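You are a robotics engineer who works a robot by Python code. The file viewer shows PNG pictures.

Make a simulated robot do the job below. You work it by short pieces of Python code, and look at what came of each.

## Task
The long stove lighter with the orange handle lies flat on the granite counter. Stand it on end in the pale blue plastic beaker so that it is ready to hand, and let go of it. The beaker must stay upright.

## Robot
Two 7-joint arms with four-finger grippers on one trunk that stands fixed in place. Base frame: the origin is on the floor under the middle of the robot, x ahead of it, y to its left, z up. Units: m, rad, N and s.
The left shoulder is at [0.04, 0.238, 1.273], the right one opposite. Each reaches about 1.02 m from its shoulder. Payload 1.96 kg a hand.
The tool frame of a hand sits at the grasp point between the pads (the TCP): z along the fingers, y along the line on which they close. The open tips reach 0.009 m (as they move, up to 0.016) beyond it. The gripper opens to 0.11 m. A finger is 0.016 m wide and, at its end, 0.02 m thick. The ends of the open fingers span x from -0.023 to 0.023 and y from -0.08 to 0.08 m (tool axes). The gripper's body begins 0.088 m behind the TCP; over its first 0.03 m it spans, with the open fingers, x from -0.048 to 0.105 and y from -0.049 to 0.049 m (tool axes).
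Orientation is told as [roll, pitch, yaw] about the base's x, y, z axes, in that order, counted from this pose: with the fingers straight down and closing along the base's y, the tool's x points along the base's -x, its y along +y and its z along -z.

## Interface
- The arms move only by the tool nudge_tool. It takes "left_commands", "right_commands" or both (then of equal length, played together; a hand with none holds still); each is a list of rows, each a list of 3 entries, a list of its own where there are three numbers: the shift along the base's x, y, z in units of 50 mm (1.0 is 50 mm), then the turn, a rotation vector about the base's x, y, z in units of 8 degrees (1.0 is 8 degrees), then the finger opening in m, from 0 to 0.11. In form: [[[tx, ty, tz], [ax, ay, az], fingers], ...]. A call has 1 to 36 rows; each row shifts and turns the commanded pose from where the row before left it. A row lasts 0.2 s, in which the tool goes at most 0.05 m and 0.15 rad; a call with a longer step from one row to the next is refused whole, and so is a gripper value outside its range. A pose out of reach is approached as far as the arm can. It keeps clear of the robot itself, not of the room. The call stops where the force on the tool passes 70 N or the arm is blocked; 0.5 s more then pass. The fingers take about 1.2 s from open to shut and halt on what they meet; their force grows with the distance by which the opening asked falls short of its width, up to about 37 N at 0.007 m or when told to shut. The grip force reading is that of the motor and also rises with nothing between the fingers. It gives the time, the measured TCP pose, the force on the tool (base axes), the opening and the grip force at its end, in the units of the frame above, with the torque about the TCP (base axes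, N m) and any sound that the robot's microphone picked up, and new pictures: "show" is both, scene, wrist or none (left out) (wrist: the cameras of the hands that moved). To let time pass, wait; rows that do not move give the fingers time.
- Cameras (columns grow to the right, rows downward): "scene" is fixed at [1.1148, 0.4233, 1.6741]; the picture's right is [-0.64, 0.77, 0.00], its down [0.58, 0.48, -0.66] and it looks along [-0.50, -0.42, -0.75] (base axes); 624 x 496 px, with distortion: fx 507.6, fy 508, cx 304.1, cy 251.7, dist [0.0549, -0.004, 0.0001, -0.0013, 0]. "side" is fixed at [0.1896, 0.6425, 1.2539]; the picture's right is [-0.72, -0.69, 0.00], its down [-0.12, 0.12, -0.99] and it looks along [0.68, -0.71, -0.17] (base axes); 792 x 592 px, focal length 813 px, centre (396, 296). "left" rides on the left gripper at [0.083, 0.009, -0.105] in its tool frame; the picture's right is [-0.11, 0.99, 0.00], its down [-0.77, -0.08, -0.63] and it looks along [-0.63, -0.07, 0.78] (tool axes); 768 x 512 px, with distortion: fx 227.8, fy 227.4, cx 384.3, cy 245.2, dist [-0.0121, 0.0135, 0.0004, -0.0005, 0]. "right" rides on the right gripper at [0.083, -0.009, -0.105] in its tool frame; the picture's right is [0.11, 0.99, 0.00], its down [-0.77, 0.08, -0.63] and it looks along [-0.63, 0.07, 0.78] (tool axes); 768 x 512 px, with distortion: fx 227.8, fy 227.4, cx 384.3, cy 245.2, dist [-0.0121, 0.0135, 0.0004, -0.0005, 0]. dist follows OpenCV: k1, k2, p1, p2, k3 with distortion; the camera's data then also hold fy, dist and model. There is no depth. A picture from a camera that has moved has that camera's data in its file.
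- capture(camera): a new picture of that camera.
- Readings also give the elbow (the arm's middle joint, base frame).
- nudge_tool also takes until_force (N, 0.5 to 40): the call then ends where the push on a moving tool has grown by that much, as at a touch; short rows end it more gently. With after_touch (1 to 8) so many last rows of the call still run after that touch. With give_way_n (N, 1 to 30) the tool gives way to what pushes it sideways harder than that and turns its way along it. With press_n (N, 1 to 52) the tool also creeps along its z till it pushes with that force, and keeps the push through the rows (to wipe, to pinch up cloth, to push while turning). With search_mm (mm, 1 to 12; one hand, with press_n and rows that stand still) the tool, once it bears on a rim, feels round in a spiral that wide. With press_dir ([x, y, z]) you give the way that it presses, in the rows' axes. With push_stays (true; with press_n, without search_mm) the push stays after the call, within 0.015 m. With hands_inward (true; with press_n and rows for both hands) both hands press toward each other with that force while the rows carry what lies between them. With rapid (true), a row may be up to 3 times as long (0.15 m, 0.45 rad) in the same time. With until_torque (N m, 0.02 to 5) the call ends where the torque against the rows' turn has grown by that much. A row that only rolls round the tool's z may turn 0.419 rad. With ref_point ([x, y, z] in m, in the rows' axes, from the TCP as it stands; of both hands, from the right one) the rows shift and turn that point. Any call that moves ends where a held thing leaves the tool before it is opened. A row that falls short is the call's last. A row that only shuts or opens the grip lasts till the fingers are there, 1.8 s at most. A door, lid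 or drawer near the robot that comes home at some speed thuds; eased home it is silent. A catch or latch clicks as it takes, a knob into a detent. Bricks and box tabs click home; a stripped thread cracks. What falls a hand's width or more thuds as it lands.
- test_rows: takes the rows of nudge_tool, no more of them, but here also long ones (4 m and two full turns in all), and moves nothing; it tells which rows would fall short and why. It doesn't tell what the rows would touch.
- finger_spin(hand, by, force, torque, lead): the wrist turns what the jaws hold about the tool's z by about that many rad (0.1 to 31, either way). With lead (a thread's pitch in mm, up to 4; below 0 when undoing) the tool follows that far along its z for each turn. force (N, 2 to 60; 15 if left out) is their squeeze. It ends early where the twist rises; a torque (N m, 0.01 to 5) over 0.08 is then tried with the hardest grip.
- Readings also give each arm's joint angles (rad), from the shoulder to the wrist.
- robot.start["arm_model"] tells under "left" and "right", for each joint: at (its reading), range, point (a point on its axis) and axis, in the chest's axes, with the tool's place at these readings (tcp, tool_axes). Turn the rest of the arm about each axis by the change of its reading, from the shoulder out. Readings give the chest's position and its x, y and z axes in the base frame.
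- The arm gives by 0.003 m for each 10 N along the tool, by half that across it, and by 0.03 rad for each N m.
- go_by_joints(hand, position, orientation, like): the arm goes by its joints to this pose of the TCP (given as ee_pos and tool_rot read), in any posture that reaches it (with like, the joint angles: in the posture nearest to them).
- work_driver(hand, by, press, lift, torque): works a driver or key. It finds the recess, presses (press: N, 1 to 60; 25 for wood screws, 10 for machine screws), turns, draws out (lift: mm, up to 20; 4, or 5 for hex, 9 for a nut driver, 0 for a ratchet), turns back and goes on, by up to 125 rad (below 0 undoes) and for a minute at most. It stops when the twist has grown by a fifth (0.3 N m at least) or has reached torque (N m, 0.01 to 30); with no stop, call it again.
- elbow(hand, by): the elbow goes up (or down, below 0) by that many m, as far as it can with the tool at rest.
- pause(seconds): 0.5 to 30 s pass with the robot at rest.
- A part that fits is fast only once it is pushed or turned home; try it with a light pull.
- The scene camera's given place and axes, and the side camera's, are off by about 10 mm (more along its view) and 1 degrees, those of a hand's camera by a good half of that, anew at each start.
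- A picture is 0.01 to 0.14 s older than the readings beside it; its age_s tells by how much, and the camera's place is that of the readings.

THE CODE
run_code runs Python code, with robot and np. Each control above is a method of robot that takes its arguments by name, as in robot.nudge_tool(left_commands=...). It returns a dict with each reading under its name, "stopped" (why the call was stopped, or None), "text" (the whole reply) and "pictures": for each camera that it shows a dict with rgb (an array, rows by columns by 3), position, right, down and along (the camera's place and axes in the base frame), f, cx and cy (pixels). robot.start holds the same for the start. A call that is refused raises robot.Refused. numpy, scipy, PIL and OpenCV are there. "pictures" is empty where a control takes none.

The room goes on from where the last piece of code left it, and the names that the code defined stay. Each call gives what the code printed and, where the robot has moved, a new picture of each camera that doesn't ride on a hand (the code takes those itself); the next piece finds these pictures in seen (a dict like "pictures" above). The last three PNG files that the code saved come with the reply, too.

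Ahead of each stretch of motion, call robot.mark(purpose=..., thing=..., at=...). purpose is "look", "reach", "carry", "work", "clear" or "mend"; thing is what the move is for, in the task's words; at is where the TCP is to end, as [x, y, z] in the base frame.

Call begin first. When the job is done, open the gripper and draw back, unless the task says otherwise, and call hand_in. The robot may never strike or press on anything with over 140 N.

Request:
begin()

```text
The code runs in /workdir/runs/start0.
time: 0.0
left_ee_pos: [0.4, 0.1963, 1.2739]
left_tool_rot: [-0.001, -0.001, 0.036]
left_wrist_force: [0.3, -0.2, -0.1]
left_wrist_torque: [-0.01, 0.02, 0.0]
left_gripper_width: 0.1101
left_finger_force: 0.2
left_joint angles: [1.852, 0.75, -1.206, 2.185, -1.974, 2.409, -2.466]
left_elbow: [0.3683, 0.5196, 1.3832]
right_ee_pos: [0.4293, -0.1238, 1.2107]
right_tool_rot: [0.002, 0.004, 0.033]
right_wrist_force: [1.1, 0.1, -0.1]
right_wrist_torque: [0.0, -0.03, 0.0]
right_gripper_width: 0.1102
right_finger_force: 0.1
right_joint angles: [1.829, 0.604, -1.391, 2.159, -1.941, 2.126, -2.304]
right_elbow: [0.4078, -0.4647, 1.3747]
chest position: [-0.0009, 0.0002, 1.2731]
chest axes: [[1.0, 0.0, 0.0], [0.0, 1.0, 0.0], [0.0, 0.0, 1.0]]
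at 0 s; pictures: scene, side
```

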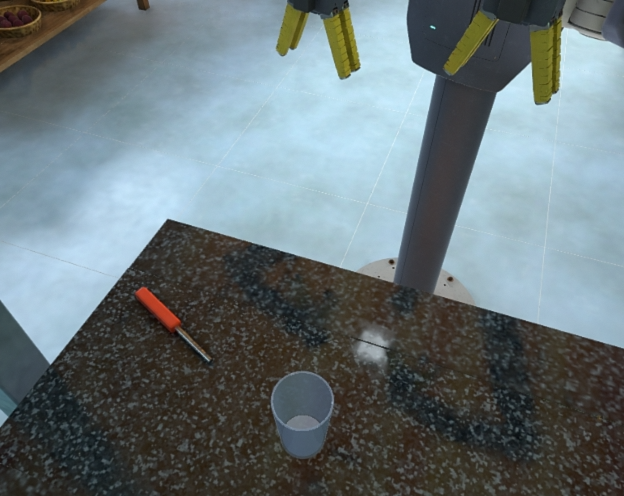

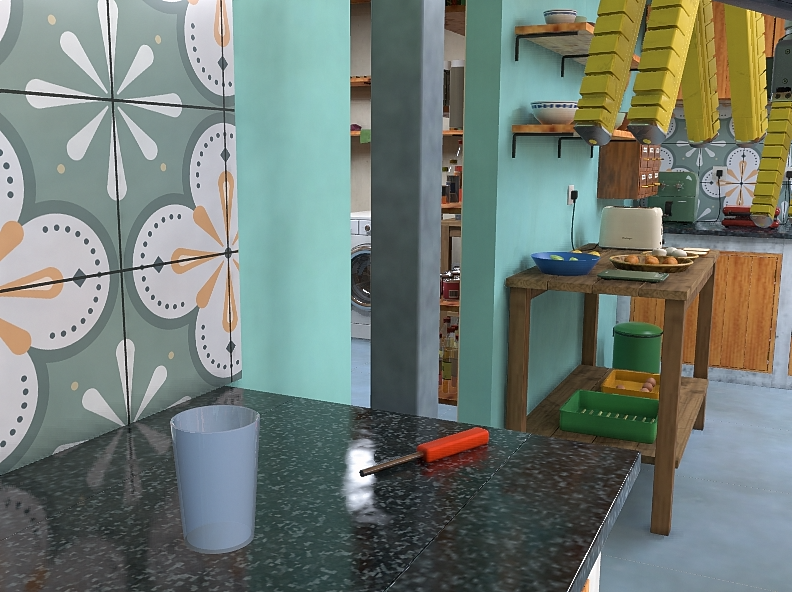

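```python
from PIL import Image
import cv2
print(robot.start.keys())
P={}
for c in ['scene','side','left','right']:
    r=robot.capture(c)
    print(r.keys())
    p=r['pictures'][c] if 'pictures' in r else r
    P[c]=p
    print(c,{k:v for k,v in p.items() if k!='rgb'})
print(robot.start['arm_model'])
Image.fromarray(P['left']['rgb']).save('l.png');Image.fromarray(P['right']['rgb']).save('r.png')
```

```text
dict_keys(['stopped', 'text', 'time', 'left_ee_pos', 'left_tool_rot', 'left_wrist_force', 'left_wrist_torque', 'left_gripper_width', 'left_finger_force', 'left_joint angles', 'left_elbow', 'right_ee_pos', 'right_tool_rot', 'right_wrist_force', 'right_wrist_torque', 'right_gripper_width', 'right_finger_force', 'right_joint angles', 'right_elbow', 'chest position', 'chest axes', 'pictures', 'arm_model'])
Traceback (most recent call last):
  File "code1", line 7, in <module>
    r=robot.capture(c)
TypeError: Robot.__getattr__.<locals>.call() takes 0 positional arguments but 1 was given
at 0 s; pictures: none, as the robot has not moved
```

```python
P={}
for c in ['scene','side','left','right']:
    r=robot.capture(camera=c)
    print(r.keys())
    p=r['pictures'][c] if 'pictures' in r else r
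    P[c]=p
    print(c,{k:v for k,v in p.items() if k!='rgb'})
print(robot.start['arm_model'])
Image.fromarray(P['left']['rgb']).save('l.png');Image.fromarray(P['right']['rgb']).save('r.png')
```

```text
dict_keys(['stopped', 'text', 'taken', 'pictures'])
scene {'position': array([1.1148, 0.4233, 1.6741]), 'right': array([-0.6386,  0.7696,  0.    ]), 'down': array([ 0.5809,  0.482 , -0.6559]), 'along': array([-0.5047, -0.4188, -0.7549]), 'f': 507.6, 'cx': 304.1, 'cy': 251.7, 'fy': 508.0, 'dist': array([ 0.0549, -0.004 ,  0.0001, -0.0013,  0.    ]), 'model': 'radial', 'age_s': 0.106}
dict_keys(['stopped', 'text', 'taken', 'pictures'])
side {'position': array([0.1896, 0.6425, 1.2539]), 'right': array([-0.7195, -0.6945,  0.    ]), 'down': array([-0.1159,  0.12  , -0.986 ]), 'along': array([ 0.6848, -0.7094, -0.1668]), 'f': 813.3, 'cx': 396.0, 'cy': 296.0, 'age_s': 0.062}
dict_keys(['stopped', 'text', 'taken', 'pictures'])
left {'position': array([0.3185, 0.2029, 1.3792]), 'right': array([ 0.0718,  0.9974, -0.0027]), 'down': array([ 0.7763, -0.0542,  0.628 ]), 'along': array([ 0.6263, -0.0472, -0.7782]), 'f': 227.8, 'cx': 384.3, 'cy': 245.2, 'fy': 227.4, 'dist': array([-0.0121,  0.0135,  0.0004, -0.0005,  0.    ]), 'model': 'radial', 'age_s': 0.029}
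dict_keys(['stopped', 'text', 'taken', 'pictures'])
right {'position': array([ 0.3461, -0.1367,  1.3151]), 'right': array([-0.1384,  0.9904,  0.0015]), 'down': array([0.7704, 0.1067, 0.6285]), 'along': array([ 0.6223,  0.088 , -0.7778]), 'f': 227.8, 'cx': 384.3, 'cy': 245.2, 'fy': 227.4, 'dist': array([-0.0121,  0.0135,  0.0004, -0.0005,  0.    ]), 'model': 'radial', 'age_s': 0.017}
{'left': {'at': [1.85267, 0.75119, -1.20532, 2.18568, -1.97397, 2.40855, -2.46598], 'range': [[-1.15192, 2.96706], [-0.40143, 2.56563], [-2.56563, 2.56563], [0.03491, 2.51327], [-2.86234, 2.86234], [-2.86234, 2.86234], [-3.00197, 3.00197]], 'point': [[0.04, 0.1611, 0.0], [0.04, 0.2383, 0.0], [0.1332, 0.3289, 0.027], [0.3676, 0.5178, 0.1072], [0.3979, 0.4186, 0.1564], [0.4012, 0.1964, 0.2284], [0.4012, 0.1964, 0.1734]], 'axis': [[0.0, -1.0, 0.0], [-0.2781, 0.0, 0.9606], [-0.702, -0.6825, -0.2032], [0.494, -0.2612, -0.8293], [-0.0141, 0.9513, -0.308], [0.5175, 0.695, 0.4991], [0.0007, 0.001, 1.0]], 'slides': [False, False, False, False, False, False, False], 'tcp': [0.4011, 0.1962, 0.0005], 'tool_axes': [[-0.9994, -0.0355, 0.0008], [-0.0355, 0.9994, -0.001], [-0.0007, -0.001, -1.0]]}, 'right': {'at': [1.82823, 0.60406, -1.39033, 2.15862, -1.94046, 2.12564, -2.30453], 'range': [[-1.15192, 2.96706], [-0.40143, 2.56563], [-2.56563, 2.56563], [0.03491, 2.51327], [-2.86234, 2.86234], [-2.86234, 2.86234], [-3.00197, 3.00197]], 'point': [[0.04, -0.1611, 0.0], [0.04, -0.2383, 0.0], [0.1457, -0.3137, 0.0278], [0.4086, -0.4629, 0.1032], [0.4363, -0.355, 0.1309], [0.4293, -0.124, 0.1651], [0.4293, -0.1239, 0.1101]], 'axis': [[0.0, -1.0, 0.0], [0.2546, 0.0, -0.967], [0.7959, -0.568, 0.2096], [-0.3491, -0.1478, 0.9254], [-0.0297, 0.9887, 0.1467], [-0.6619, 0.5599, -0.4984], [-0.0012, 0.0018, -1.0]], 'slides':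 [False, False, False, False, False, False, False], 'tcp': [0.4291, -0.1236, -0.0627], 'tool_axes': [[-0.9995, -0.0319, 0.0011], [-0.0319, 0.9995, 0.0018], [-0.0012, 0.0018, -1.0]]}}
at 0 s; pictures: l.png, r.png
```

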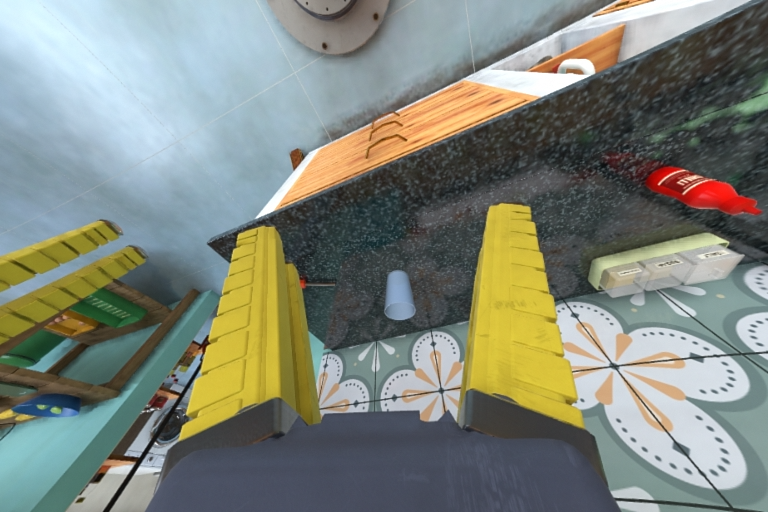

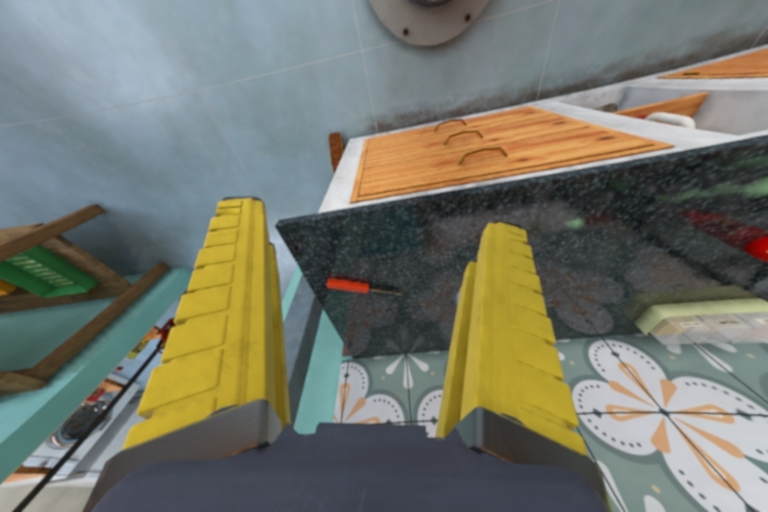

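```python
def crop(p,box,s,name,grid=True):
    im=Image.fromarray(p['rgb']).crop(box).resize(((box[2]-box[0])*s,(box[3]-box[1])*s),Image.BICUBIC)
    a=np.array(im)
    if grid:
        st=10 if s>=6 else 20
        for x in range((box[0]//st+1)*st,box[2],st):
            X=int((x+.5-box[0])*s); cv2.line(a,(X,0),(X,8),(255,255,0),1); cv2.putText(a,str(x),(X-12,20),0,.38,(255,255,0),1)
            for y in range((box[1]//st+1)*st,box[3],st):
                cv2.circle(a,(X,int((y+.5-box[1])*s)),1,(0,255,0),-1)
        for y in range((box[1]//st+1)*st,box[3],st):
            Y=int((y+.5-box[1])*s); cv2.line(a,(0,Y),(8,Y),(255,255,0),1); cv2.putText(a,str(y),(10,Y+4),0,.38,(255,255,0),1)
    Image.fromarray(a).save(name)
crop(P['scene'],(120,275,230,375),8,'a.png')
crop(P['side'],(345,410,505,495),7,'b.png')
crop(P['right'],(315,260,415,310),10,'c.png')
```

```text
at 0 s; pictures: a.png, b.png, c.png
```

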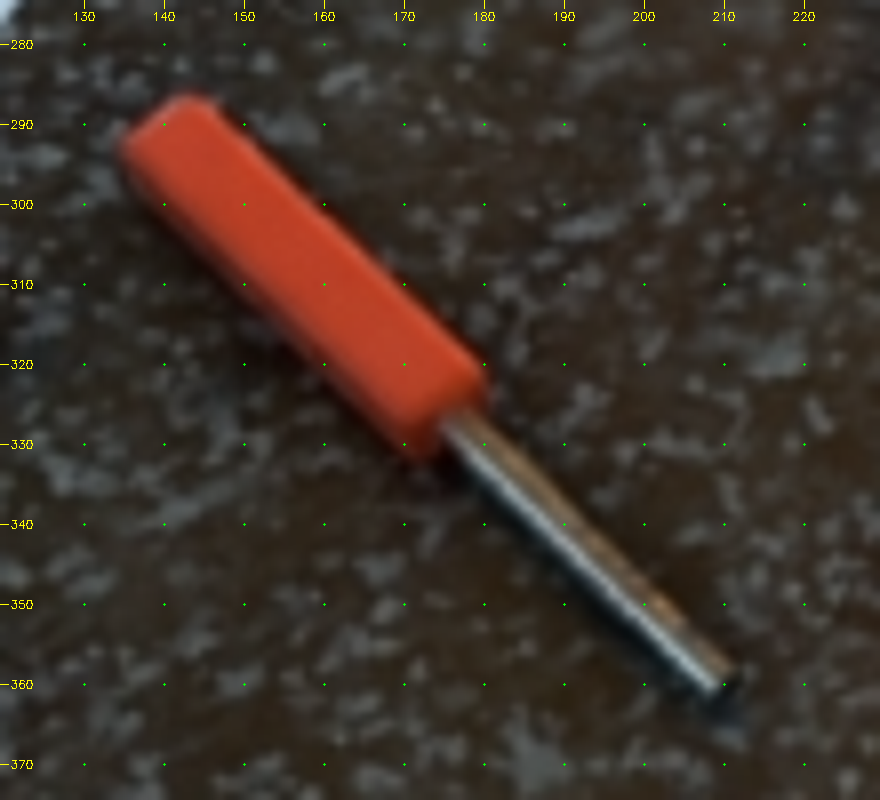

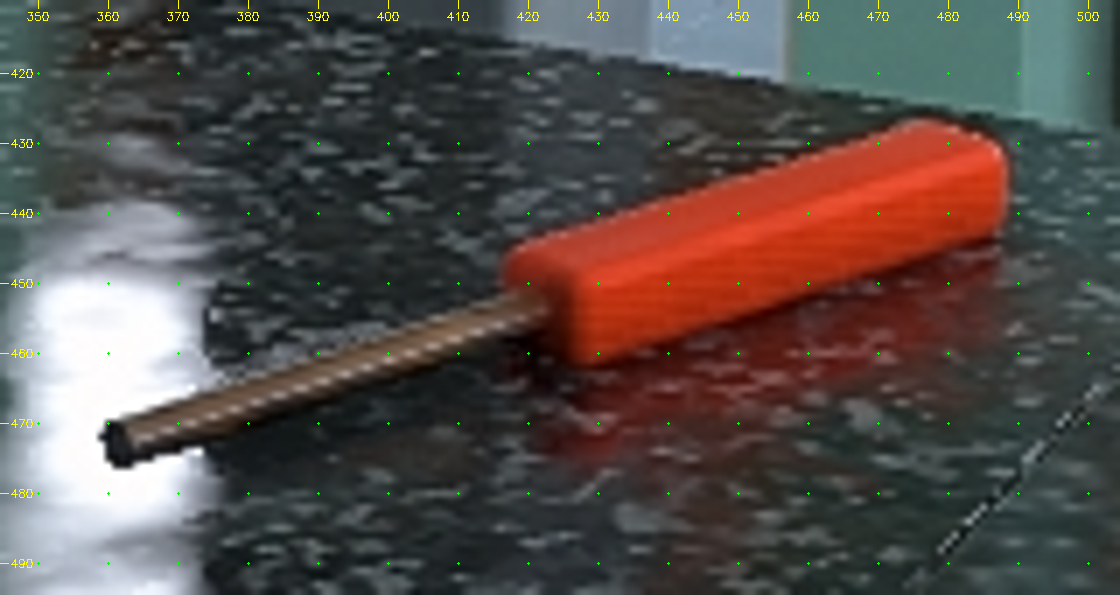

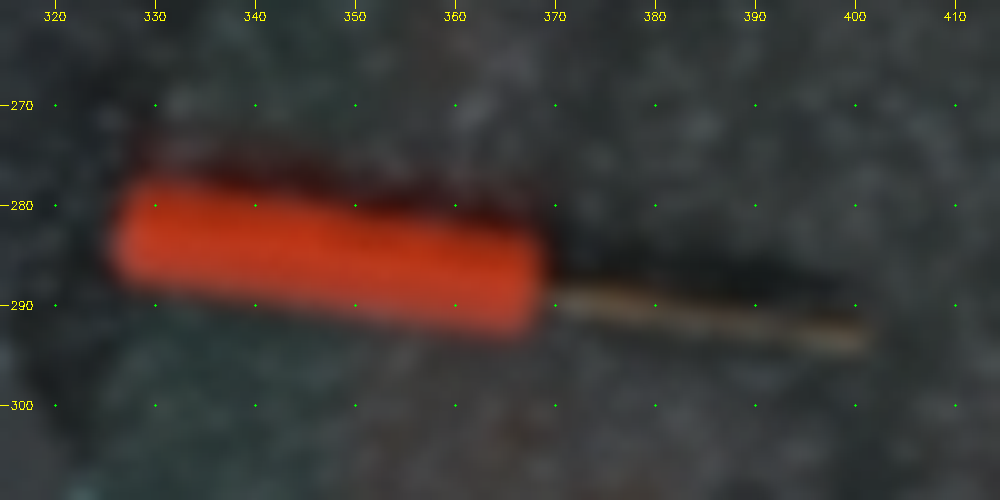

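```python
crop(P['scene'],(255,360,350,470),8,'a.png')
crop(P['side'],(150,390,280,570),5,'b.png')
crop(P['left'],(290,255,430,335),7,'c.png')
```

```text
at 0 s; pictures: a.png, b.png, c.png
```

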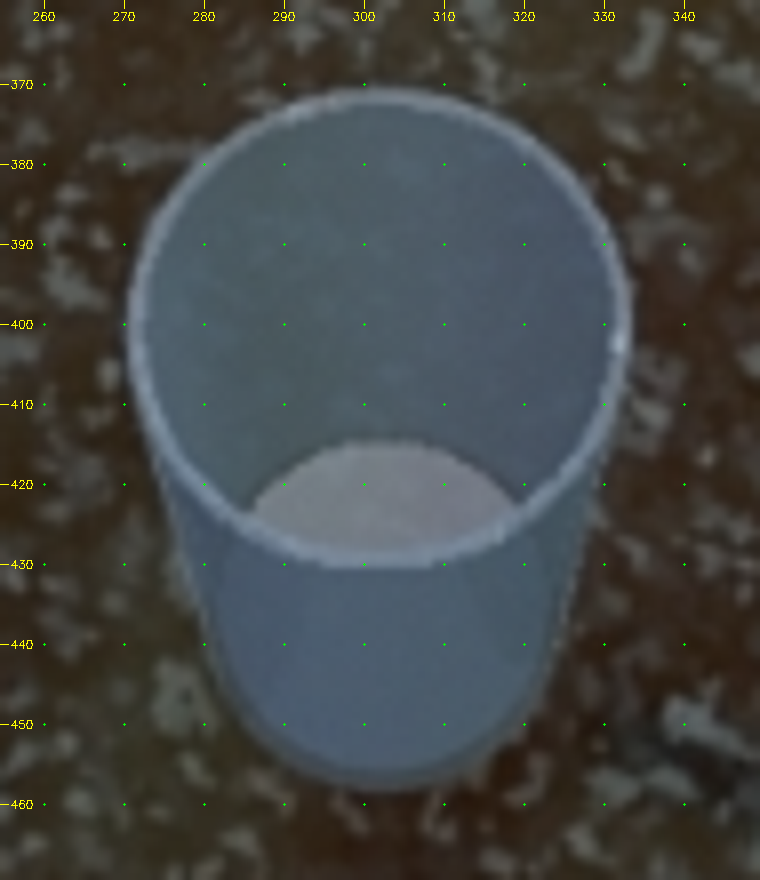

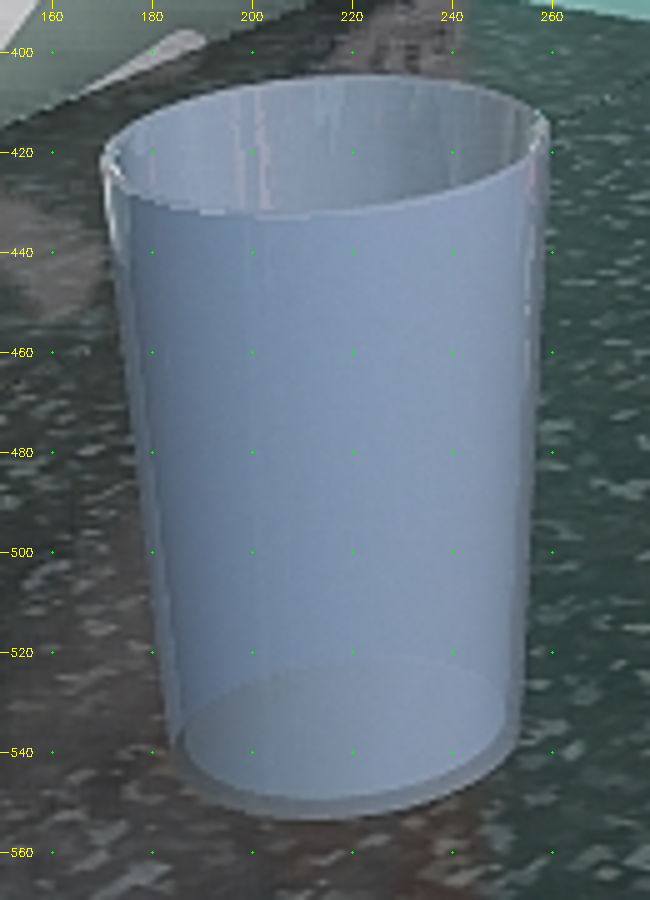

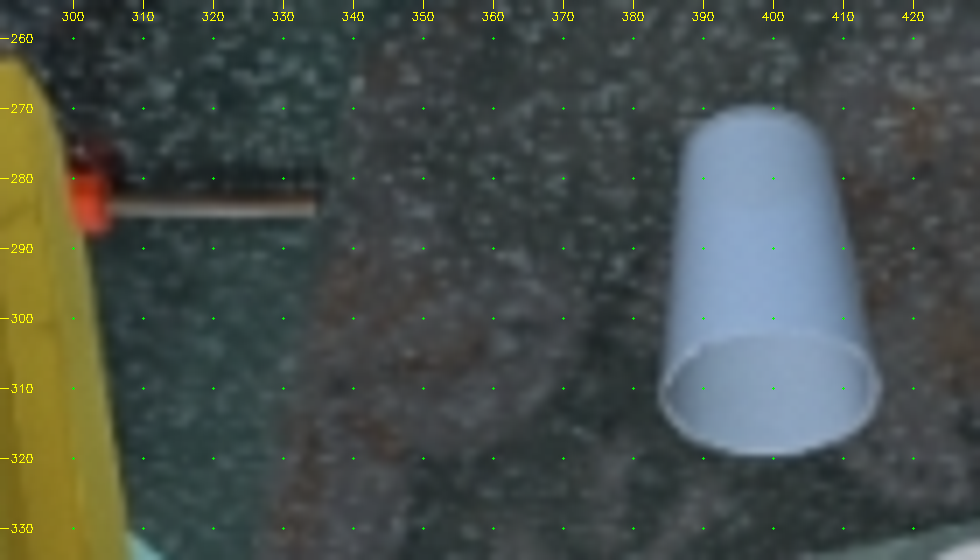

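```python
np.set_printoptions(precision=4,suppress=True)
def KD(p):
    K=np.array([[p['f'],0,p['cx']],[0,p.get('fy',p['f']),p['cy']],[0,0,1.]])
    return K,np.array(p.get('dist',np.zeros(5)),float)
def Rm(p): return np.array([p['right'],p['down'],p['along']])
def ray(p,uv):
    K,D=KD(p); n=cv2.undistortPoints(np.array([[uv]],float),K,D)[0,0]
    d=Rm(p).T@np.array([n[0],n[1],1]); return np.array(p['position']),d/np.linalg.norm(d)
def proj(p,X):
    K,D=KD(p); X=np.atleast_2d(X); c=(X-p['position'])@Rm(p).T
    return cv2.projectPoints(c,np.zeros(3),np.zeros(3),K,D)[0][:,0]
def tri(obs):
    A=np.zeros((3,3));b=np.zeros(3);rs=[]
    for p,uv in obs:
        o,d=ray(p,uv);M=np.eye(3)-np.outer(d,d);A+=M;b+=M@o;rs.append((o,M))
    X=np.linalg.solve(A,b)
    return X,np.array([np.linalg.norm(M@(X-o)) for o,M in rs])
def onz(p,uv,z):
    o,d=ray(p,uv);return o+d*(z-o[2])/d[2]
O={
'tip':dict(scene=(210.5,361.5),side=(361,473),right=(402.5,293.6),left=(335.5,284.2)),
'neck':dict(scene=(175.5,327),side=(421.5,453),right=(368.7,288.5),left=(305,283.7)),
'butt':dict(scene=(140,291),side=(481,436),right=(326.5,282.4)),
'rim':dict(scene=(302,400.4),side=(214.7,419),left=(399.6,310.5)),
'base':dict(scene=(302,436),side=(218,537),left=(397.6,276.5)),
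'corner':dict(scene=(167.5,219),side=(640,451),right=(275.5,222),left=(208,241)),
}
for k,o in O.items():
    print(k,*tri([(P[c],uv) for c,uv in o.items()]), tri([(P[c],uv) for c,uv in o.items() if c in('scene','side')]))
```

```text
tip [ 0.878  -0.0003  0.8718] [0.0134 0.0074 0.006  0.0028] (array([0.8744, 0.0057, 0.8731]), array([0.0097, 0.0097]))
neck [ 0.8696 -0.1025  0.8712] [0.0128 0.0069 0.007  0.0027] (array([ 0.8664, -0.0956,  0.8732]), array([0.0091, 0.0091]))
butt [ 0.8594 -0.2229  0.8675] [0.0131 0.0038 0.0106] (array([ 0.8563, -0.2108,  0.871 ]), array([0.0063, 0.0063]))
rim [0.8708 0.2092 0.9917] [0.0109 0.0077 0.0036] (array([0.8699, 0.2116, 0.992 ]), array([0.0092, 0.0092]))
base [0.8714 0.2093 0.8628] [0.0108 0.0079 0.0041] (array([0.8715, 0.2121, 0.8655]), array([0.0091, 0.0091]))
corner [ 0.6842 -0.3454  0.8544] [0.0108 0.0074 0.0095 0.0055] (array([ 0.6839, -0.336 ,  0.8588]), array([0.0079, 0.0079]))
at 0 s; pictures: none, as the robot has not moved
```

```python
crop(P['side'],(560,0,792,240),4,'a.png')
crop(P['scene'],(265,0,375,90),8,'b.png')
crop(P['scene'],(435,0,575,115),7,'c.png')
from scipy.spatial.transform import Rotation as Ro
R0=np.diag([-1.,1,-1])
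def Rtool(rpy): return Ro.from_euler('xyz',rpy).as_matrix()@R0
for h in['left','right']:
    R=Rtool(robot.start[h+'_tool_rot']);t=np.array(robot.start[h+'_ee_pos'])
    for sx in(-1,1):
        for sy in(-1,1):
            X=t+R@np.array([sx*.015,sy*.067,.005])
            print(h,sx,sy,X,proj(P['scene'],X),proj(P['side'],X),proj(P['left'],X),proj(P['right'],X))
```

```text
left -1 -1 [0.4174 0.1299 1.269 ] [[448.2004  67.0594]] [[698.1268 134.3462]] [[285.8048 262.5276]] [[1195.1425  419.2037]]
left -1 1 [0.4126 0.2638 1.2688] [[534.5377  96.5099]] [[595.1707 128.9611]] [[492.7994 245.9177]] [[2615.9077  619.6587]]
left 1 -1 [0.3874 0.1288 1.269 ] [[457.3222  58.9212]] [[746.628  133.4424]] [[266.4073 225.1564]] [[1796.9727  417.0588]]
left 1 1 [0.3826 0.2627 1.2688] [[542.6698  87.1365]] [[650.5178 127.5681]] [[503.2366 203.2873]] [[5044.1048  743.209 ]]
right -1 -1 [ 0.4465 -0.1903  1.2055] [[279.4692  48.1332]] [[809.1093 209.9326]] [[-13.1347 257.4474]] [[277.5412 249.5696]]
right -1 1 [ 0.4421 -0.0563  1.2058] [[338.5921  71.607 ]] [[761.0163 217.072 ]] [[129.6807 246.392 ]] [[483.3114 265.8303]]
right 1 -1 [ 0.4165 -0.1912  1.2056] [[289.6226  41.7577]] [[843.9551 211.1579]] [[-66.4577 232.0081]] [[267.1996 207.9557]]
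right 1 1 [ 0.4121 -0.0573  1.2059] [[348.3557  64.4423]] [[799.6121 218.6961]] [[100.8725 220.5897]] [[502.6708 229.3053]]
at 0 s; pictures: a.png, b.png, c.png
```

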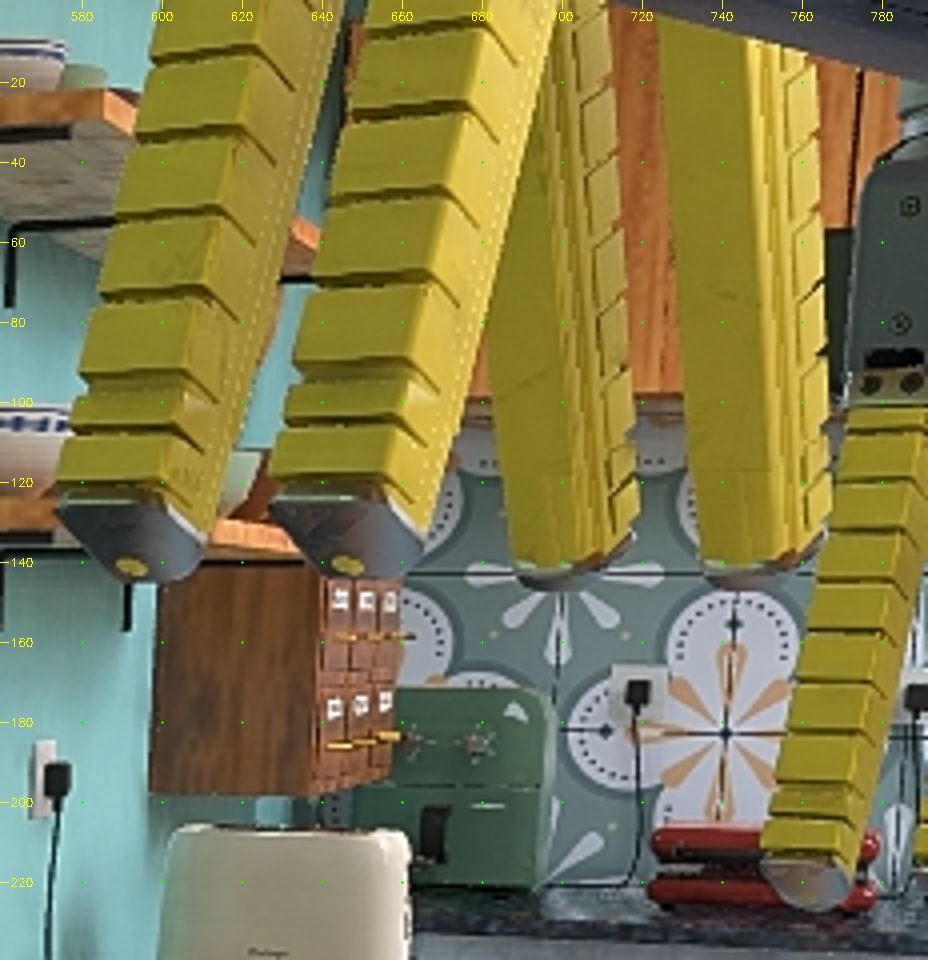

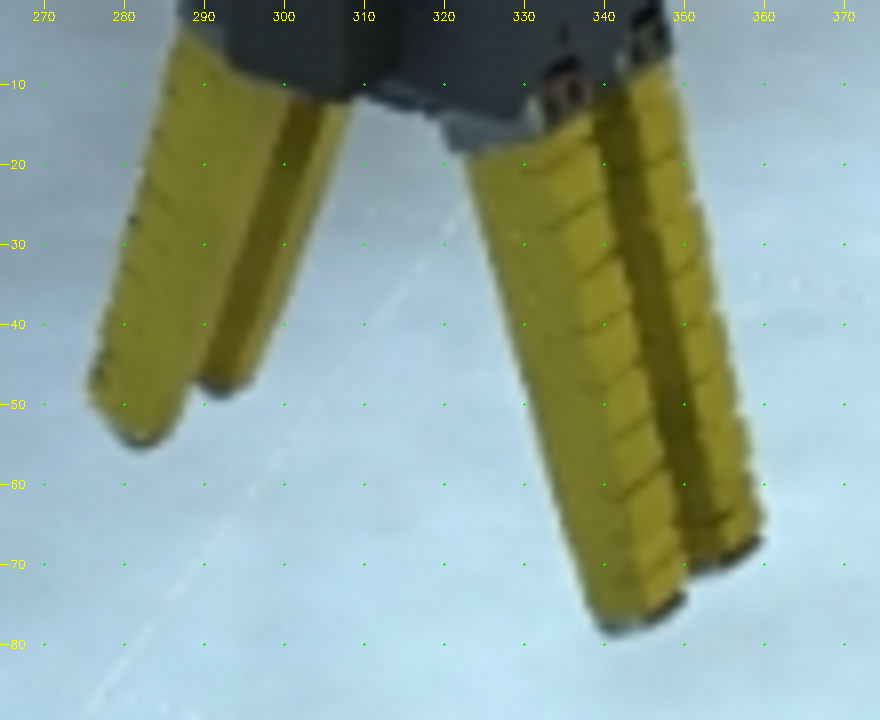

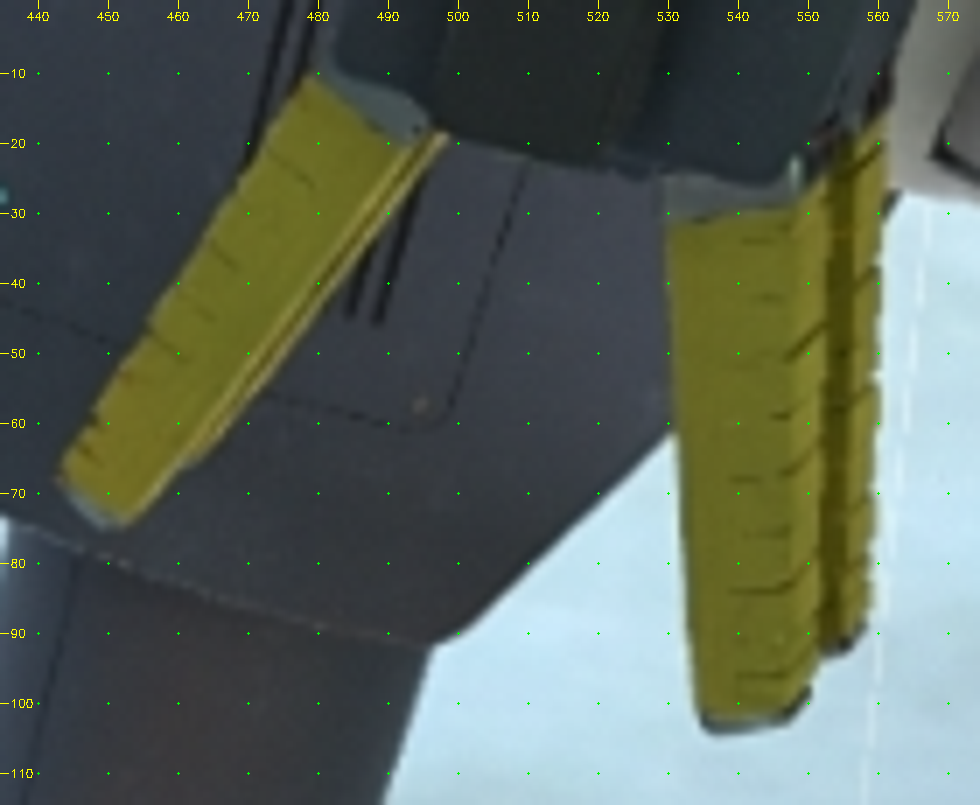

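```python
from scipy.optimize import least_squares
def adj(p,v):
    q=dict(p);Rr=Ro.from_rotvec(v[3:]).as_matrix()
    q['position']=np.array(p['position'])+v[:3]
    for k in('right','down','along'):q[k]=Rr@np.array(p[k])
    return q
def fin(h,sx,sy):
    R=Rtool(robot.start[h+'_tool_rot']);t=np.array(robot.start[h+'_ee_pos'])
    return t+R@np.array([sx*.015,sy*.066,.0085])
known=[('side',fin('left',-1,1),(595,143)),('side',fin('left',1,1),(649,142.5)),('side',fin('left',-1,-1),(699,145.5)),('side',fin('left',1,-1),(747,145.5)),('side',fin('right',-1,1),(762,226)),
('scene',fin('right',-1,-1),(281,54)),('scene',fin('right',1,-1),(291,47.7)),('scene',fin('right',-1,1),(343,77)),('scene',fin('right',1,1),(353,70)),('scene',fin('left',-1,-1),(449.5,73)),('scene',fin('left',-1,1),(539.5,102.5))]
cams=['scene','side','left','right'];names=list(O)
X0=np.array([tri([(P[c],uv) for c,uv in O[k].items()])[0] for k in names])
def res(x):
    V=x[:24].reshape(4,6);X=x[24:].reshape(-1,3);Q={c:adj(P[c],V[i]) for i,c in enumerate(cams)};r=[]
    for i,c in enumerate(cams):
        s=1 if i<2 else .55
        r+=list(V[i,:3]/(.007*s))+list(V[i,3:]/(.011*s))
    for k,Xk in zip(names,X):
        for c,uv in O[k].items(): r+=list((proj(Q[c],Xk)[0]-uv)/(.7 if c in('left','right') else 1.))
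    for c,Xk,uv in known: r+=list((proj(Q[c],Xk)[0]-uv)/2.)
    r.append((X[4,2]-X[5,2])/.002); r.append((X[0,2]-X[2,2])/.002)
    return np.array(r)
s=least_squares(res,np.r_[np.zeros(24),X0.ravel()])
print(s.cost);print(s.x[:24].reshape(4,6));XX=dict(zip(names,s.x[24:].reshape(-1,3)));print(XX)
V=dict(zip(cams,s.x[:24].reshape(4,6)));Q={c:adj(P[c],V[c]) for c in cams}
zc=XX['corner'][2]
print('rim dia',np.linalg.norm(onz(Q['scene'],(270.5,400),XX['rim'][2])-onz(Q['scene'],(333.5,400),XX['rim'][2])))
d=(XX['base']-Q['side']['position'])@Q['side']['along'];print('base dia',70/813*d*.977)
d=(XX['neck']-Q['side']['position'])@Q['side']['along'];print('thick',15/813*d)
print('top',[onz(Q['scene'],uv,XX['neck'][2]+.007) for uv in[(135,293),(144.5,286),(180.5,321.5),(170,328.5)]])
```

```text
21.78290108853308
[[-0.0041 -0.0102  0.0008 -0.0087 -0.0039 -0.0056]
 [-0.0043  0.0029  0.0037 -0.0022  0.0055  0.0056]
 [-0.0023  0.0007  0.0034 -0.0027  0.0006 -0.0022]
 [ 0.0065  0.0033 -0.0029 -0.0002  0.0001  0.009 ]]
{'tip': array([ 0.8756, -0.002 ,  0.8755]), 'neck': array([ 0.8671, -0.1029,  0.8766]), 'butt': array([ 0.8582, -0.22  ,  0.8745]), 'rim': array([0.8717, 0.2047, 0.9931]), 'base': array([0.8727, 0.2041, 0.8637]), 'corner': array([ 0.6826, -0.3423,  0.8631])}
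rim dia 0.08918914568446036
base dia 0.07157504027640375
thick 0.019587463694111646
top [array([ 0.8673, -0.2173,  0.8836]), array([ 0.8451, -0.2166,  0.8836]), array([ 0.8563, -0.0998,  0.8836]), array([ 0.8784, -0.1032,  0.8836])]
at 0 s; pictures: none, as the robot has not moved
```

```python
am=robot.start['arm_model']['right'];chest=np.array(robot.start['chest position'])
q0=np.array(am['at']);rng=np.array(am['range']);pts=np.array(am['point']);axs=np.array(am['axis']);axs/=np.linalg.norm(axs,axis=1)[:,None]
def fk(q,full=False):
    R=np.eye(3);t=np.zeros(3);J=[]
    for i in range(7):
        J.append(R@pts[i]+t+chest)
        Ri=Ro.from_rotvec(axs[i]*(q[i]-q0[i])).as_matrix()
        t=t+R@(pts[i]-Ri@pts[i]);R=R@Ri
    o=(R@np.array(am['tcp'])+t+chest,R@np.array(am['tool_axes']).T)
    return o+(np.array(J),) if full else o
u=XX['tip']-XX['butt'];u[2]=0;u/=np.linalg.norm(u);print(u)
def Rgrasp(a,b,sgn=-1,u=u):
    n=np.array([u[1],-u[0],0]);a=np.radians(a);b=np.radians(b)
    z0=np.sin(a)*n-np.cos(a)*np.array([0,0,1.])
    z=np.cos(b)*z0+np.sin(b)*u; x=sgn*(np.cos(b)*u-np.sin(b)*z0)
    return np.array([x,np.cross(z,x),z]).T
def cur(r): return np.array(r['right_ee_pos']),Rtool(r['right_tool_rot'])
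def row(p0,Ra,p1,Rb,g): return [list(map(float,(p1-p0)/.05)),list(map(float,Ro.from_matrix(Rb@Ra.T).as_rotvec()/np.radians(8))),float(g)]
p0,Rs=cur(robot.start)
G=np.array([.862,-.17,.882])
for sgn in(-1,1):
  for a in(0,10,15,20,25):
    r=robot.test_rows(right_commands=[row(p0,Rs,G+[0,0,.08],Rgrasp(a,0,sgn),.06),row(G+[0,0,.08],Rs,G,Rs,.06)])
    print(sgn,a,r['text'])
```

```text
[0.0796 0.9968 0.    ]
-1 0 right hand would fall short: row 1, 2 (row 1: joint 7 at its end (1 is at the shoulder); short by 0.325 m and 0.942 rad; no clear posture reaches the last pose from here)
-1 10 right hand would fall short: row 1, 2 (row 1: joint 7 at its end (1 is at the shoulder); short by 0.306 m and 0.908 rad; no clear posture reaches the last pose from here; it does with the tool turned by [-0.035, -0.524, 0.0] rad about the base axes)
-1 15 right hand would fall short: row 1, 2 (row 1: joint 7 at its end (1 is at the shoulder); short by 0.294 m and 0.873 rad; another posture of the arm reaches the last pose)
-1 20 right hand would fall short: row 1, 2 (row 1: joint 7 at its end (1 is at the shoulder); short by 0.274 m and 0.82 rad; another posture of the arm reaches the last pose)
-1 25 right hand would fall short: row 1, 2 (row 1: joint 7 at its end (1 is at the shoulder); short by 0.259 m and 0.768 rad; another posture of the arm reaches the last pose)
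1 0 right hand would fall short: row 1, 2 (row 1: the arm is stretched; short by 0.044 m and 0.14 rad; no clear posture reaches the last pose from here)
1 10 right hand would fall short: row 2 (row 2: the arm is stretched; short by 0.079 m and 0.0 rad; no clear posture reaches the last pose from here; it does with the tool turned by [0.332, -0.401, 0.07] rad about the base axes)
1 15 every row is in reach
1 20 every row is in reach
1 25 every row is in reach
at 0 s; pictures: scene, side
```

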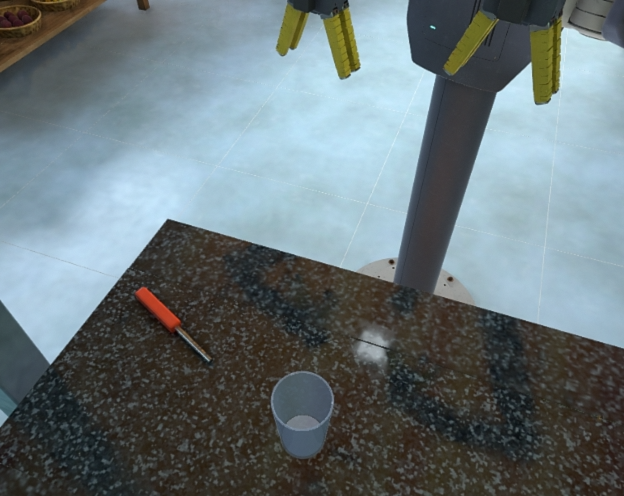

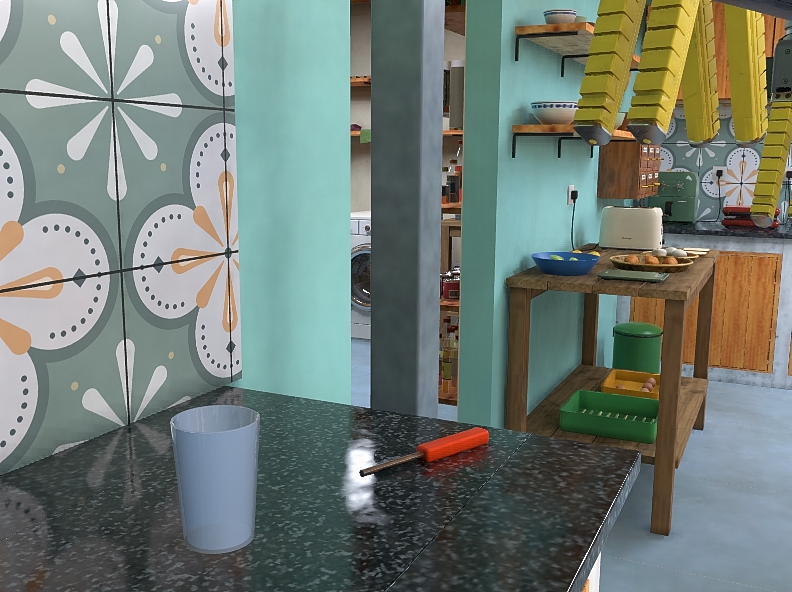

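```python
Z=np.array([0,0,1.])
B=np.array([.872,.2044,.864])
def Rplace(yaw,lean,pitch=0):
    y=np.radians(yaw);l=np.radians(lean);pt=np.radians(pitch)
    f=np.array([np.cos(y),np.sin(y),0]);left=np.cross(Z,f)
    z=np.cos(pt)*f-np.sin(pt)*Z;dn=-np.cos(pt)*Z-np.sin(pt)*f
    x=np.cos(l)*dn+np.sin(l)*left
    return np.array([x,np.cross(z,x),z]).T
tipT=np.array([.178,0,.012])
G=np.array([.858,-.18,.884])
for a in(12,13,14,15):
    Rg=Rgrasp(a,0,1)
    print(a,robot.test_rows(right_commands=[row(p0,Rs,G-.08*Rg[:,2],Rg,.06),row(G-.08*Rg[:,2],Rg,G,Rg,.06)])['text'])
Rg=Rgrasp(15,0,1)
for yaw in(0,10,20,30,40):
    left=np.array([-np.sin(np.radians(yaw)),np.cos(np.radians(yaw)),0])
    R1=Rplace(yaw,18);R2=Rplace(yaw,22)
    W=[(p0,Rs),(G-.08*Rg[:,2],Rg),(G,Rg),(G-.06*Rg[:,2],Rg),(B+.16*Z-R1@tipT,R1),(B+.005*Z+.024*left-R2@tipT,R2)]
    W.append((W[-1][0]-.1*R2[:,2]+.03*Z,R2))
    print(yaw,W[-3][0],W[-2][0],robot.test_rows(right_commands=[row(*W[i],*W[i+1],.05) for i in range(len(W)-1)])['text'])
```

```text
12 right hand would fall short: row 2 (row 2: the arm is stretched; short by 0.005 m and 0.0 rad; no clear posture reaches the last pose from here; it does with the tool turned by [0.332, -0.401, 0.07] rad about the base axes)
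13 every row is in reach
14 every row is in reach
15 every row is in reach
0 [0.86   0.1494 1.1933] [0.86   0.1617 1.034 ] right hand would fall short: row 4, 5, 6 (row 4: joint 3, 5 at its end (1 is at the shoulder); short by 0.009 m and 0.052 rad; another posture of the arm reaches the last pose)
10 [0.8697 0.1481 1.1933] [0.8676 0.1603 1.034 ] right hand would fall short: row 4, 5, 6 (row 4: joint 3, 5 at its end (1 is at the shoulder); short by 0.057 m and 0.279 rad; another posture of the arm reaches the last pose)
20 [0.8795 0.1486 1.1933] [0.8753 0.1602 1.034 ] right hand would fall short: row 4, 5, 6 (row 4: joint 3, 5 at its end (1 is at the shoulder); short by 0.097 m and 0.471 rad; another posture of the arm reaches the last pose)
30 [0.8891 0.1508 1.1933] [0.8829 0.1614 1.034 ] right hand would fall short: row 4, 5, 6 (row 4: joint 3, 5 at its end (1 is at the shoulder); short by 0.139 m and 0.698 rad; another posture of the arm reaches the last pose)
40 [0.8982 0.1546 1.1933] [0.8902 0.164  1.034 ] right hand would fall short: row 4, 5, 6 (row 4: joint 5 at its end (1 is at the shoulder); short by 0.169 m and 0.89 rad; another posture of the arm reaches the last pose)
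at 0 s; pictures: scene, side
```

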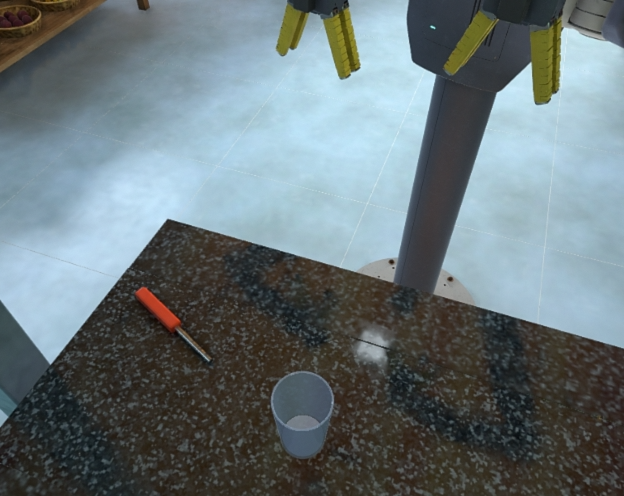

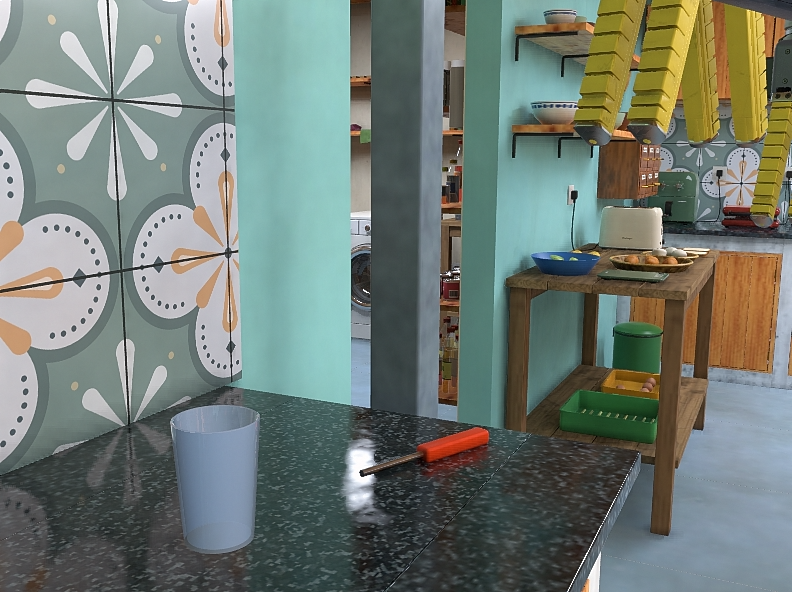

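```python
def jac(q):
    R=np.eye(3);t=np.zeros(3);Pj=[];A=[]
    for i in range(7):
        Pj.append(R@pts[i]+t+chest);A.append(R@axs[i])
        Ri=cv2.Rodrigues(axs[i]*(q[i]-q0[i]))[0]
        t=t+R@(pts[i]-Ri@pts[i]);R=R@Ri
    p=R@np.array(am['tcp'])+t+chest;A=np.array(A);Pj=np.array(Pj)
    return p,R@np.array(am['tool_axes']).T,np.vstack([np.cross(A,p-Pj).T,A.T]),Pj
def ik(p,R,q,it=60,m=.03):
    q=q.copy()
    for _ in range(it):
        pc,Rc,J,Pj=jac(q);e=np.r_[p-pc,.3*Ro.from_matrix(R@Rc.T).as_rotvec()];J[3:]*=.3
        if np.linalg.norm(e)<2e-4:break
        dq=J.T@np.linalg.solve(J@J.T+1e-4*np.eye(6),e);dq*=min(1,.3/np.abs(dq).max())
        q=np.clip(q+dq,rng[:,0]+m,rng[:,1]-m)
    return q,np.linalg.norm(e),Pj[3]
def interp(A,Bp,s):
    return A[0]+(Bp[0]-A[0])*s,Ro.from_rotvec(s*Ro.from_matrix(Bp[1]@A[1].T).as_rotvec()).as_matrix()@A[1]
def track(W,q,n=15,pr=True):
    for i in range(len(W)-1):
        em=0
        for s_ in np.linspace(0,1,n+1)[1:]:
            q,e,el=ik(*interp(W[i],W[i+1],s_),q);em=max(em,e)
        if pr:print(i+1,q.round(2),round(em,4),el.round(2))
    return q
def plan(yaw,pitch=0,l1=18,l2=22):
    left=np.array([-np.sin(np.radians(yaw)),np.cos(np.radians(yaw)),0])
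    R1=Rplace(yaw,l1,pitch);R2=Rplace(yaw,l2,pitch)
    d=R2[:,0].copy();d[2]=0;d/=np.linalg.norm(d)
    W=[(p0,Rs),(G-.08*Rg[:,2],Rg),(G,Rg),(G-.06*Rg[:,2],Rg),(B+.16*Z-R1@tipT,R1),(B+.005*Z+.024*d-R2@tipT,R2)]
    W.append((W[-1][0]-.1*R2[:,2]+.03*Z,R2));return W
W=plan(25);track(W,q0)
rs=np.random.RandomState(0)
for nm,w in(('grasp',W[2]),('above',W[4]),('place',W[5])):
    print(nm);S=[]
    for k in range(50):
        q,e,el=ik(*w,rs.uniform(rng[:,0],rng[:,1]),100)
        if e<5e-4:S.append(np.r_[q,el])
    S=np.array(S);print(S[np.argsort(S[:,2])].round(2))
```

```text
1 [ 1.36  0.26 -1.32  0.82 -2.49  1.62 -1.42] 0.0001 [ 0.47 -0.32  1.19]
2 [ 1.29  0.11 -1.27  0.45 -2.45  1.42 -1.54] 0.0002 [ 0.47 -0.25  1.16]
3 [ 1.34  0.24 -1.31  0.76 -2.48  1.58 -1.44] 0.0001 [ 0.47 -0.31  1.18]
4 [ 1.96 -0.29 -2.54  1.17 -2.83  0.85 -0.16] 0.206 [ 0.44 -0.09  1.4 ]
5 [ 1.67 -0.37 -2.54  0.99 -2.83  0.95 -0.06] 0.2683 [ 0.45 -0.06  1.29]
6 [ 1.97 -0.37 -2.54  1.57 -2.83  1.3  -0.01] 0.2676 [ 0.42 -0.06  1.4 ]
grasp
[[ 1.51  0.03 -2.54  0.45 -1.06  1.06 -1.48  0.48 -0.23  1.22]
 [ 1.51  0.03 -2.54  0.45 -1.06  1.06 -1.48  0.48 -0.23  1.22]
 [ 1.51  0.03 -2.54  0.45 -1.06  1.06 -1.48  0.48 -0.23  1.22]
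 [ 1.51  0.03 -2.54  0.45  2.65 -1.06  2.23  0.48 -0.23  1.22]
 [ 1.47  0.08 -2.19  0.46 -1.46  1.14 -1.44  0.48 -0.25  1.21]
 [ 1.39  0.11 -1.75  0.45  1.91 -1.27  2.39  0.47 -0.26  1.19]
 [ 1.24  0.08 -0.97  0.45  1.26 -1.5   2.39  0.46 -0.25  1.15]
 [ 1.23  0.08 -0.91  0.45 -2.81  1.51 -1.63  0.46 -0.25  1.14]
 [ 1.23  0.07 -0.89  0.46 -2.83  1.52 -1.64  0.46 -0.25  1.14]
 [ 1.23  0.07 -0.89  0.45  1.2  -1.51  2.39  0.46 -0.25  1.14]
 [ 1.23  0.07 -0.89  0.45 -2.83  1.52 -1.64  0.46 -0.25  1.14]
 [ 1.23  0.07 -0.89  0.45 -2.83  1.52 -1.64  0.46 -0.25  1.14]
 [ 1.23  0.07 -0.89  0.45 -2.83  1.52 -1.64  0.46 -0.25  1.14]
 [ 1.23  0.07 -0.89  0.45 -2.83  1.52 -1.64  0.46 -0.25  1.14]
 [ 1.2   0.05 -0.7   0.46  1.04 -1.55  2.36  0.46 -0.24  1.14]
 [ 1.19  0.03 -0.61  0.45  0.96 -1.57  2.35  0.46 -0.23  1.13]
 [ 1.16 -0.02 -0.32  0.45  0.7  -1.6   2.29  0.46 -0.22  1.13]
 [ 1.16 -0.03 -0.26  0.45  2.83  1.61 -1.82  0.46 -0.22  1.13]
 [ 1.16 -0.04 -0.23  0.46  2.8   1.61 -1.83  0.46 -0.21  1.13]
 [ 1.15 -0.08 -0.01  0.46  2.6   1.61 -1.89  0.46 -0.2   1.12]
 [ 1.15 -0.1   0.11  0.45  2.49  1.61 -1.92  0.46 -0.2   1.12]
 [ 1.17 -0.17  0.43  0.45 -0.01 -1.57  2.08  0.46 -0.18  1.13]
 [ 1.17 -0.17  0.48  0.46  2.16  1.57 -2.    0.45 -0.18  1.13]
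 [ 1.18 -0.18  0.49  0.45 -0.07 -1.56  2.07  0.46 -0.18  1.13]
 [ 1.22 -0.23  0.84  0.46  1.86  1.49 -2.04  0.46 -0.16  1.14]
 [ 1.24 -0.25  0.98  0.45 -0.54 -1.46  1.93  0.46 -0.16  1.15]
 [ 1.28 -0.27  1.21  0.45 -0.77 -1.4   1.88  0.46 -0.15  1.16]
 [ 1.35 -0.28  1.55  0.45 -1.12 -1.3   1.83  0.46 -0.15  1.18]]
above
[[ 1.78 -0.07 -2.28  1.1   0.07 -0.81  2.95  0.47 -0.18  1.34]
 [ 1.78 -0.07 -2.28  1.1   0.07 -0.81  2.95  0.47 -0.18  1.34]
 [ 1.75 -0.05 -2.22  1.1   0.06 -0.81  2.88  0.48 -0.19  1.33]
 [ 1.2  -0.01 -1.07  1.1  -0.   -0.65  1.58  0.46 -0.2   1.13]
 [ 1.17 -0.03 -1.    1.1   0.01 -0.64  1.5   0.45 -0.2   1.12]
 [ 0.99 -0.22 -0.5   1.1   0.1  -0.6   0.81  0.41 -0.12  1.06]
 [ 0.98 -0.24 -0.47  1.1   0.11 -0.59  0.76  0.41 -0.12  1.06]
 [ 0.95 -0.31 -0.33  1.1   0.15 -0.59  0.56  0.4  -0.09  1.06]
 [ 0.93 -0.37 -0.21  1.1   0.18 -0.59  0.4   0.39 -0.07  1.05]
 [ 0.93 -0.37 -0.21  1.1   0.18 -0.59  0.4   0.39 -0.07  1.05]
 [ 0.93 -0.37 -0.21  1.1   0.18 -0.59  0.4   0.39 -0.07  1.05]
 [ 0.93 -0.37 -0.21  1.1   0.18 -0.59  0.4   0.39 -0.07  1.05]
 [ 0.93 -0.37 -0.21  1.1   0.18 -0.59  0.4   0.39 -0.07  1.05]]
place
[[ 1.55 -0.22 -2.54  0.87 -0.03 -0.91 -2.95  0.47 -0.12  1.24]
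 [ 1.55 -0.22 -2.54  0.87 -0.03 -0.91 -2.95  0.47 -0.12  1.24]
 [ 1.55 -0.21 -2.52  0.87  2.62  0.91 -0.3   0.47 -0.13  1.24]
 [ 1.54 -0.21 -2.5   0.87 -0.05 -0.9  -2.97  0.47 -0.13  1.23]
 [ 1.54 -0.21 -2.5   0.87 -0.05 -0.9  -2.97  0.47 -0.13  1.23]
 [ 1.54 -0.21 -2.5   0.87 -0.05 -0.9  -2.97  0.47 -0.13  1.23]
 [ 1.41 -0.09 -2.08  0.87  2.46  0.81 -0.59  0.47 -0.17  1.19]
 [ 1.41 -0.09 -2.08  0.87 -0.27 -0.81  2.97  0.47 -0.17  1.19]
 [ 1.41 -0.09 -2.08  0.87 -0.27 -0.81  2.97  0.47 -0.17  1.19]
 [ 1.41 -0.09 -2.08  0.87 -0.27 -0.81  2.97  0.47 -0.17  1.19]
 [ 1.28 -0.05 -1.73  0.87 -0.43 -0.7   2.69  0.46 -0.19  1.14]
 [ 1.15 -0.05 -1.41  0.87 -0.56 -0.58  2.4   0.44 -0.19  1.1 ]
 [ 1.14 -0.05 -1.41  0.87  2.29  0.57 -1.04  0.44 -0.19  1.1 ]
 [ 1.1  -0.05 -1.31  0.87  2.28  0.53 -1.11  0.44 -0.18  1.08]
 [ 1.07 -0.07 -1.22  0.87 -0.61 -0.5   2.21  0.43 -0.18  1.07]
 [ 1.05 -0.07 -1.18  0.87 -0.62 -0.48  2.17  0.43 -0.18  1.07]
 [ 1.01 -0.09 -1.07  0.87 -0.64 -0.44  2.05  0.42 -0.17  1.05]
 [ 1.01 -0.09 -1.06  0.87 -0.64 -0.43  2.03  0.42 -0.17  1.05]
 [ 0.96 -0.13 -0.91  0.87 -0.64 -0.37  1.85  0.41 -0.16  1.04]
 [ 0.95 -0.13 -0.89  0.87 -0.64 -0.36  1.83  0.41 -0.15  1.04]
 [ 0.93 -0.16 -0.81  0.87 -0.62 -0.33  1.7   0.4  -0.15  1.03]
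 [ 0.9  -0.18 -0.74  0.87  2.39  0.3  -1.7   0.39 -0.14  1.03]
 [ 0.89 -0.19 -0.69  0.87  2.43  0.28 -1.78  0.39 -0.13  1.02]
 [ 0.87 -0.21 -0.63  0.87 -0.53 -0.26  1.38  0.39 -0.13  1.02]
 [ 0.86 -0.23 -0.59  0.87 -0.49 -0.25  1.29  0.38 -0.12  1.02]
 [ 0.86 -0.23 -0.58  0.87 -0.48 -0.24  1.27  0.38 -0.12  1.02]
 [ 0.81 -0.33 -0.32  0.87 -0.05 -0.19  0.55  0.36 -0.09  1.01]
 [ 0.81 -0.35 -0.27  0.87  0.06 -0.19  0.38  0.36 -0.08  1.01]]
at 0 s; pictures: none, as the robot has not moved
```

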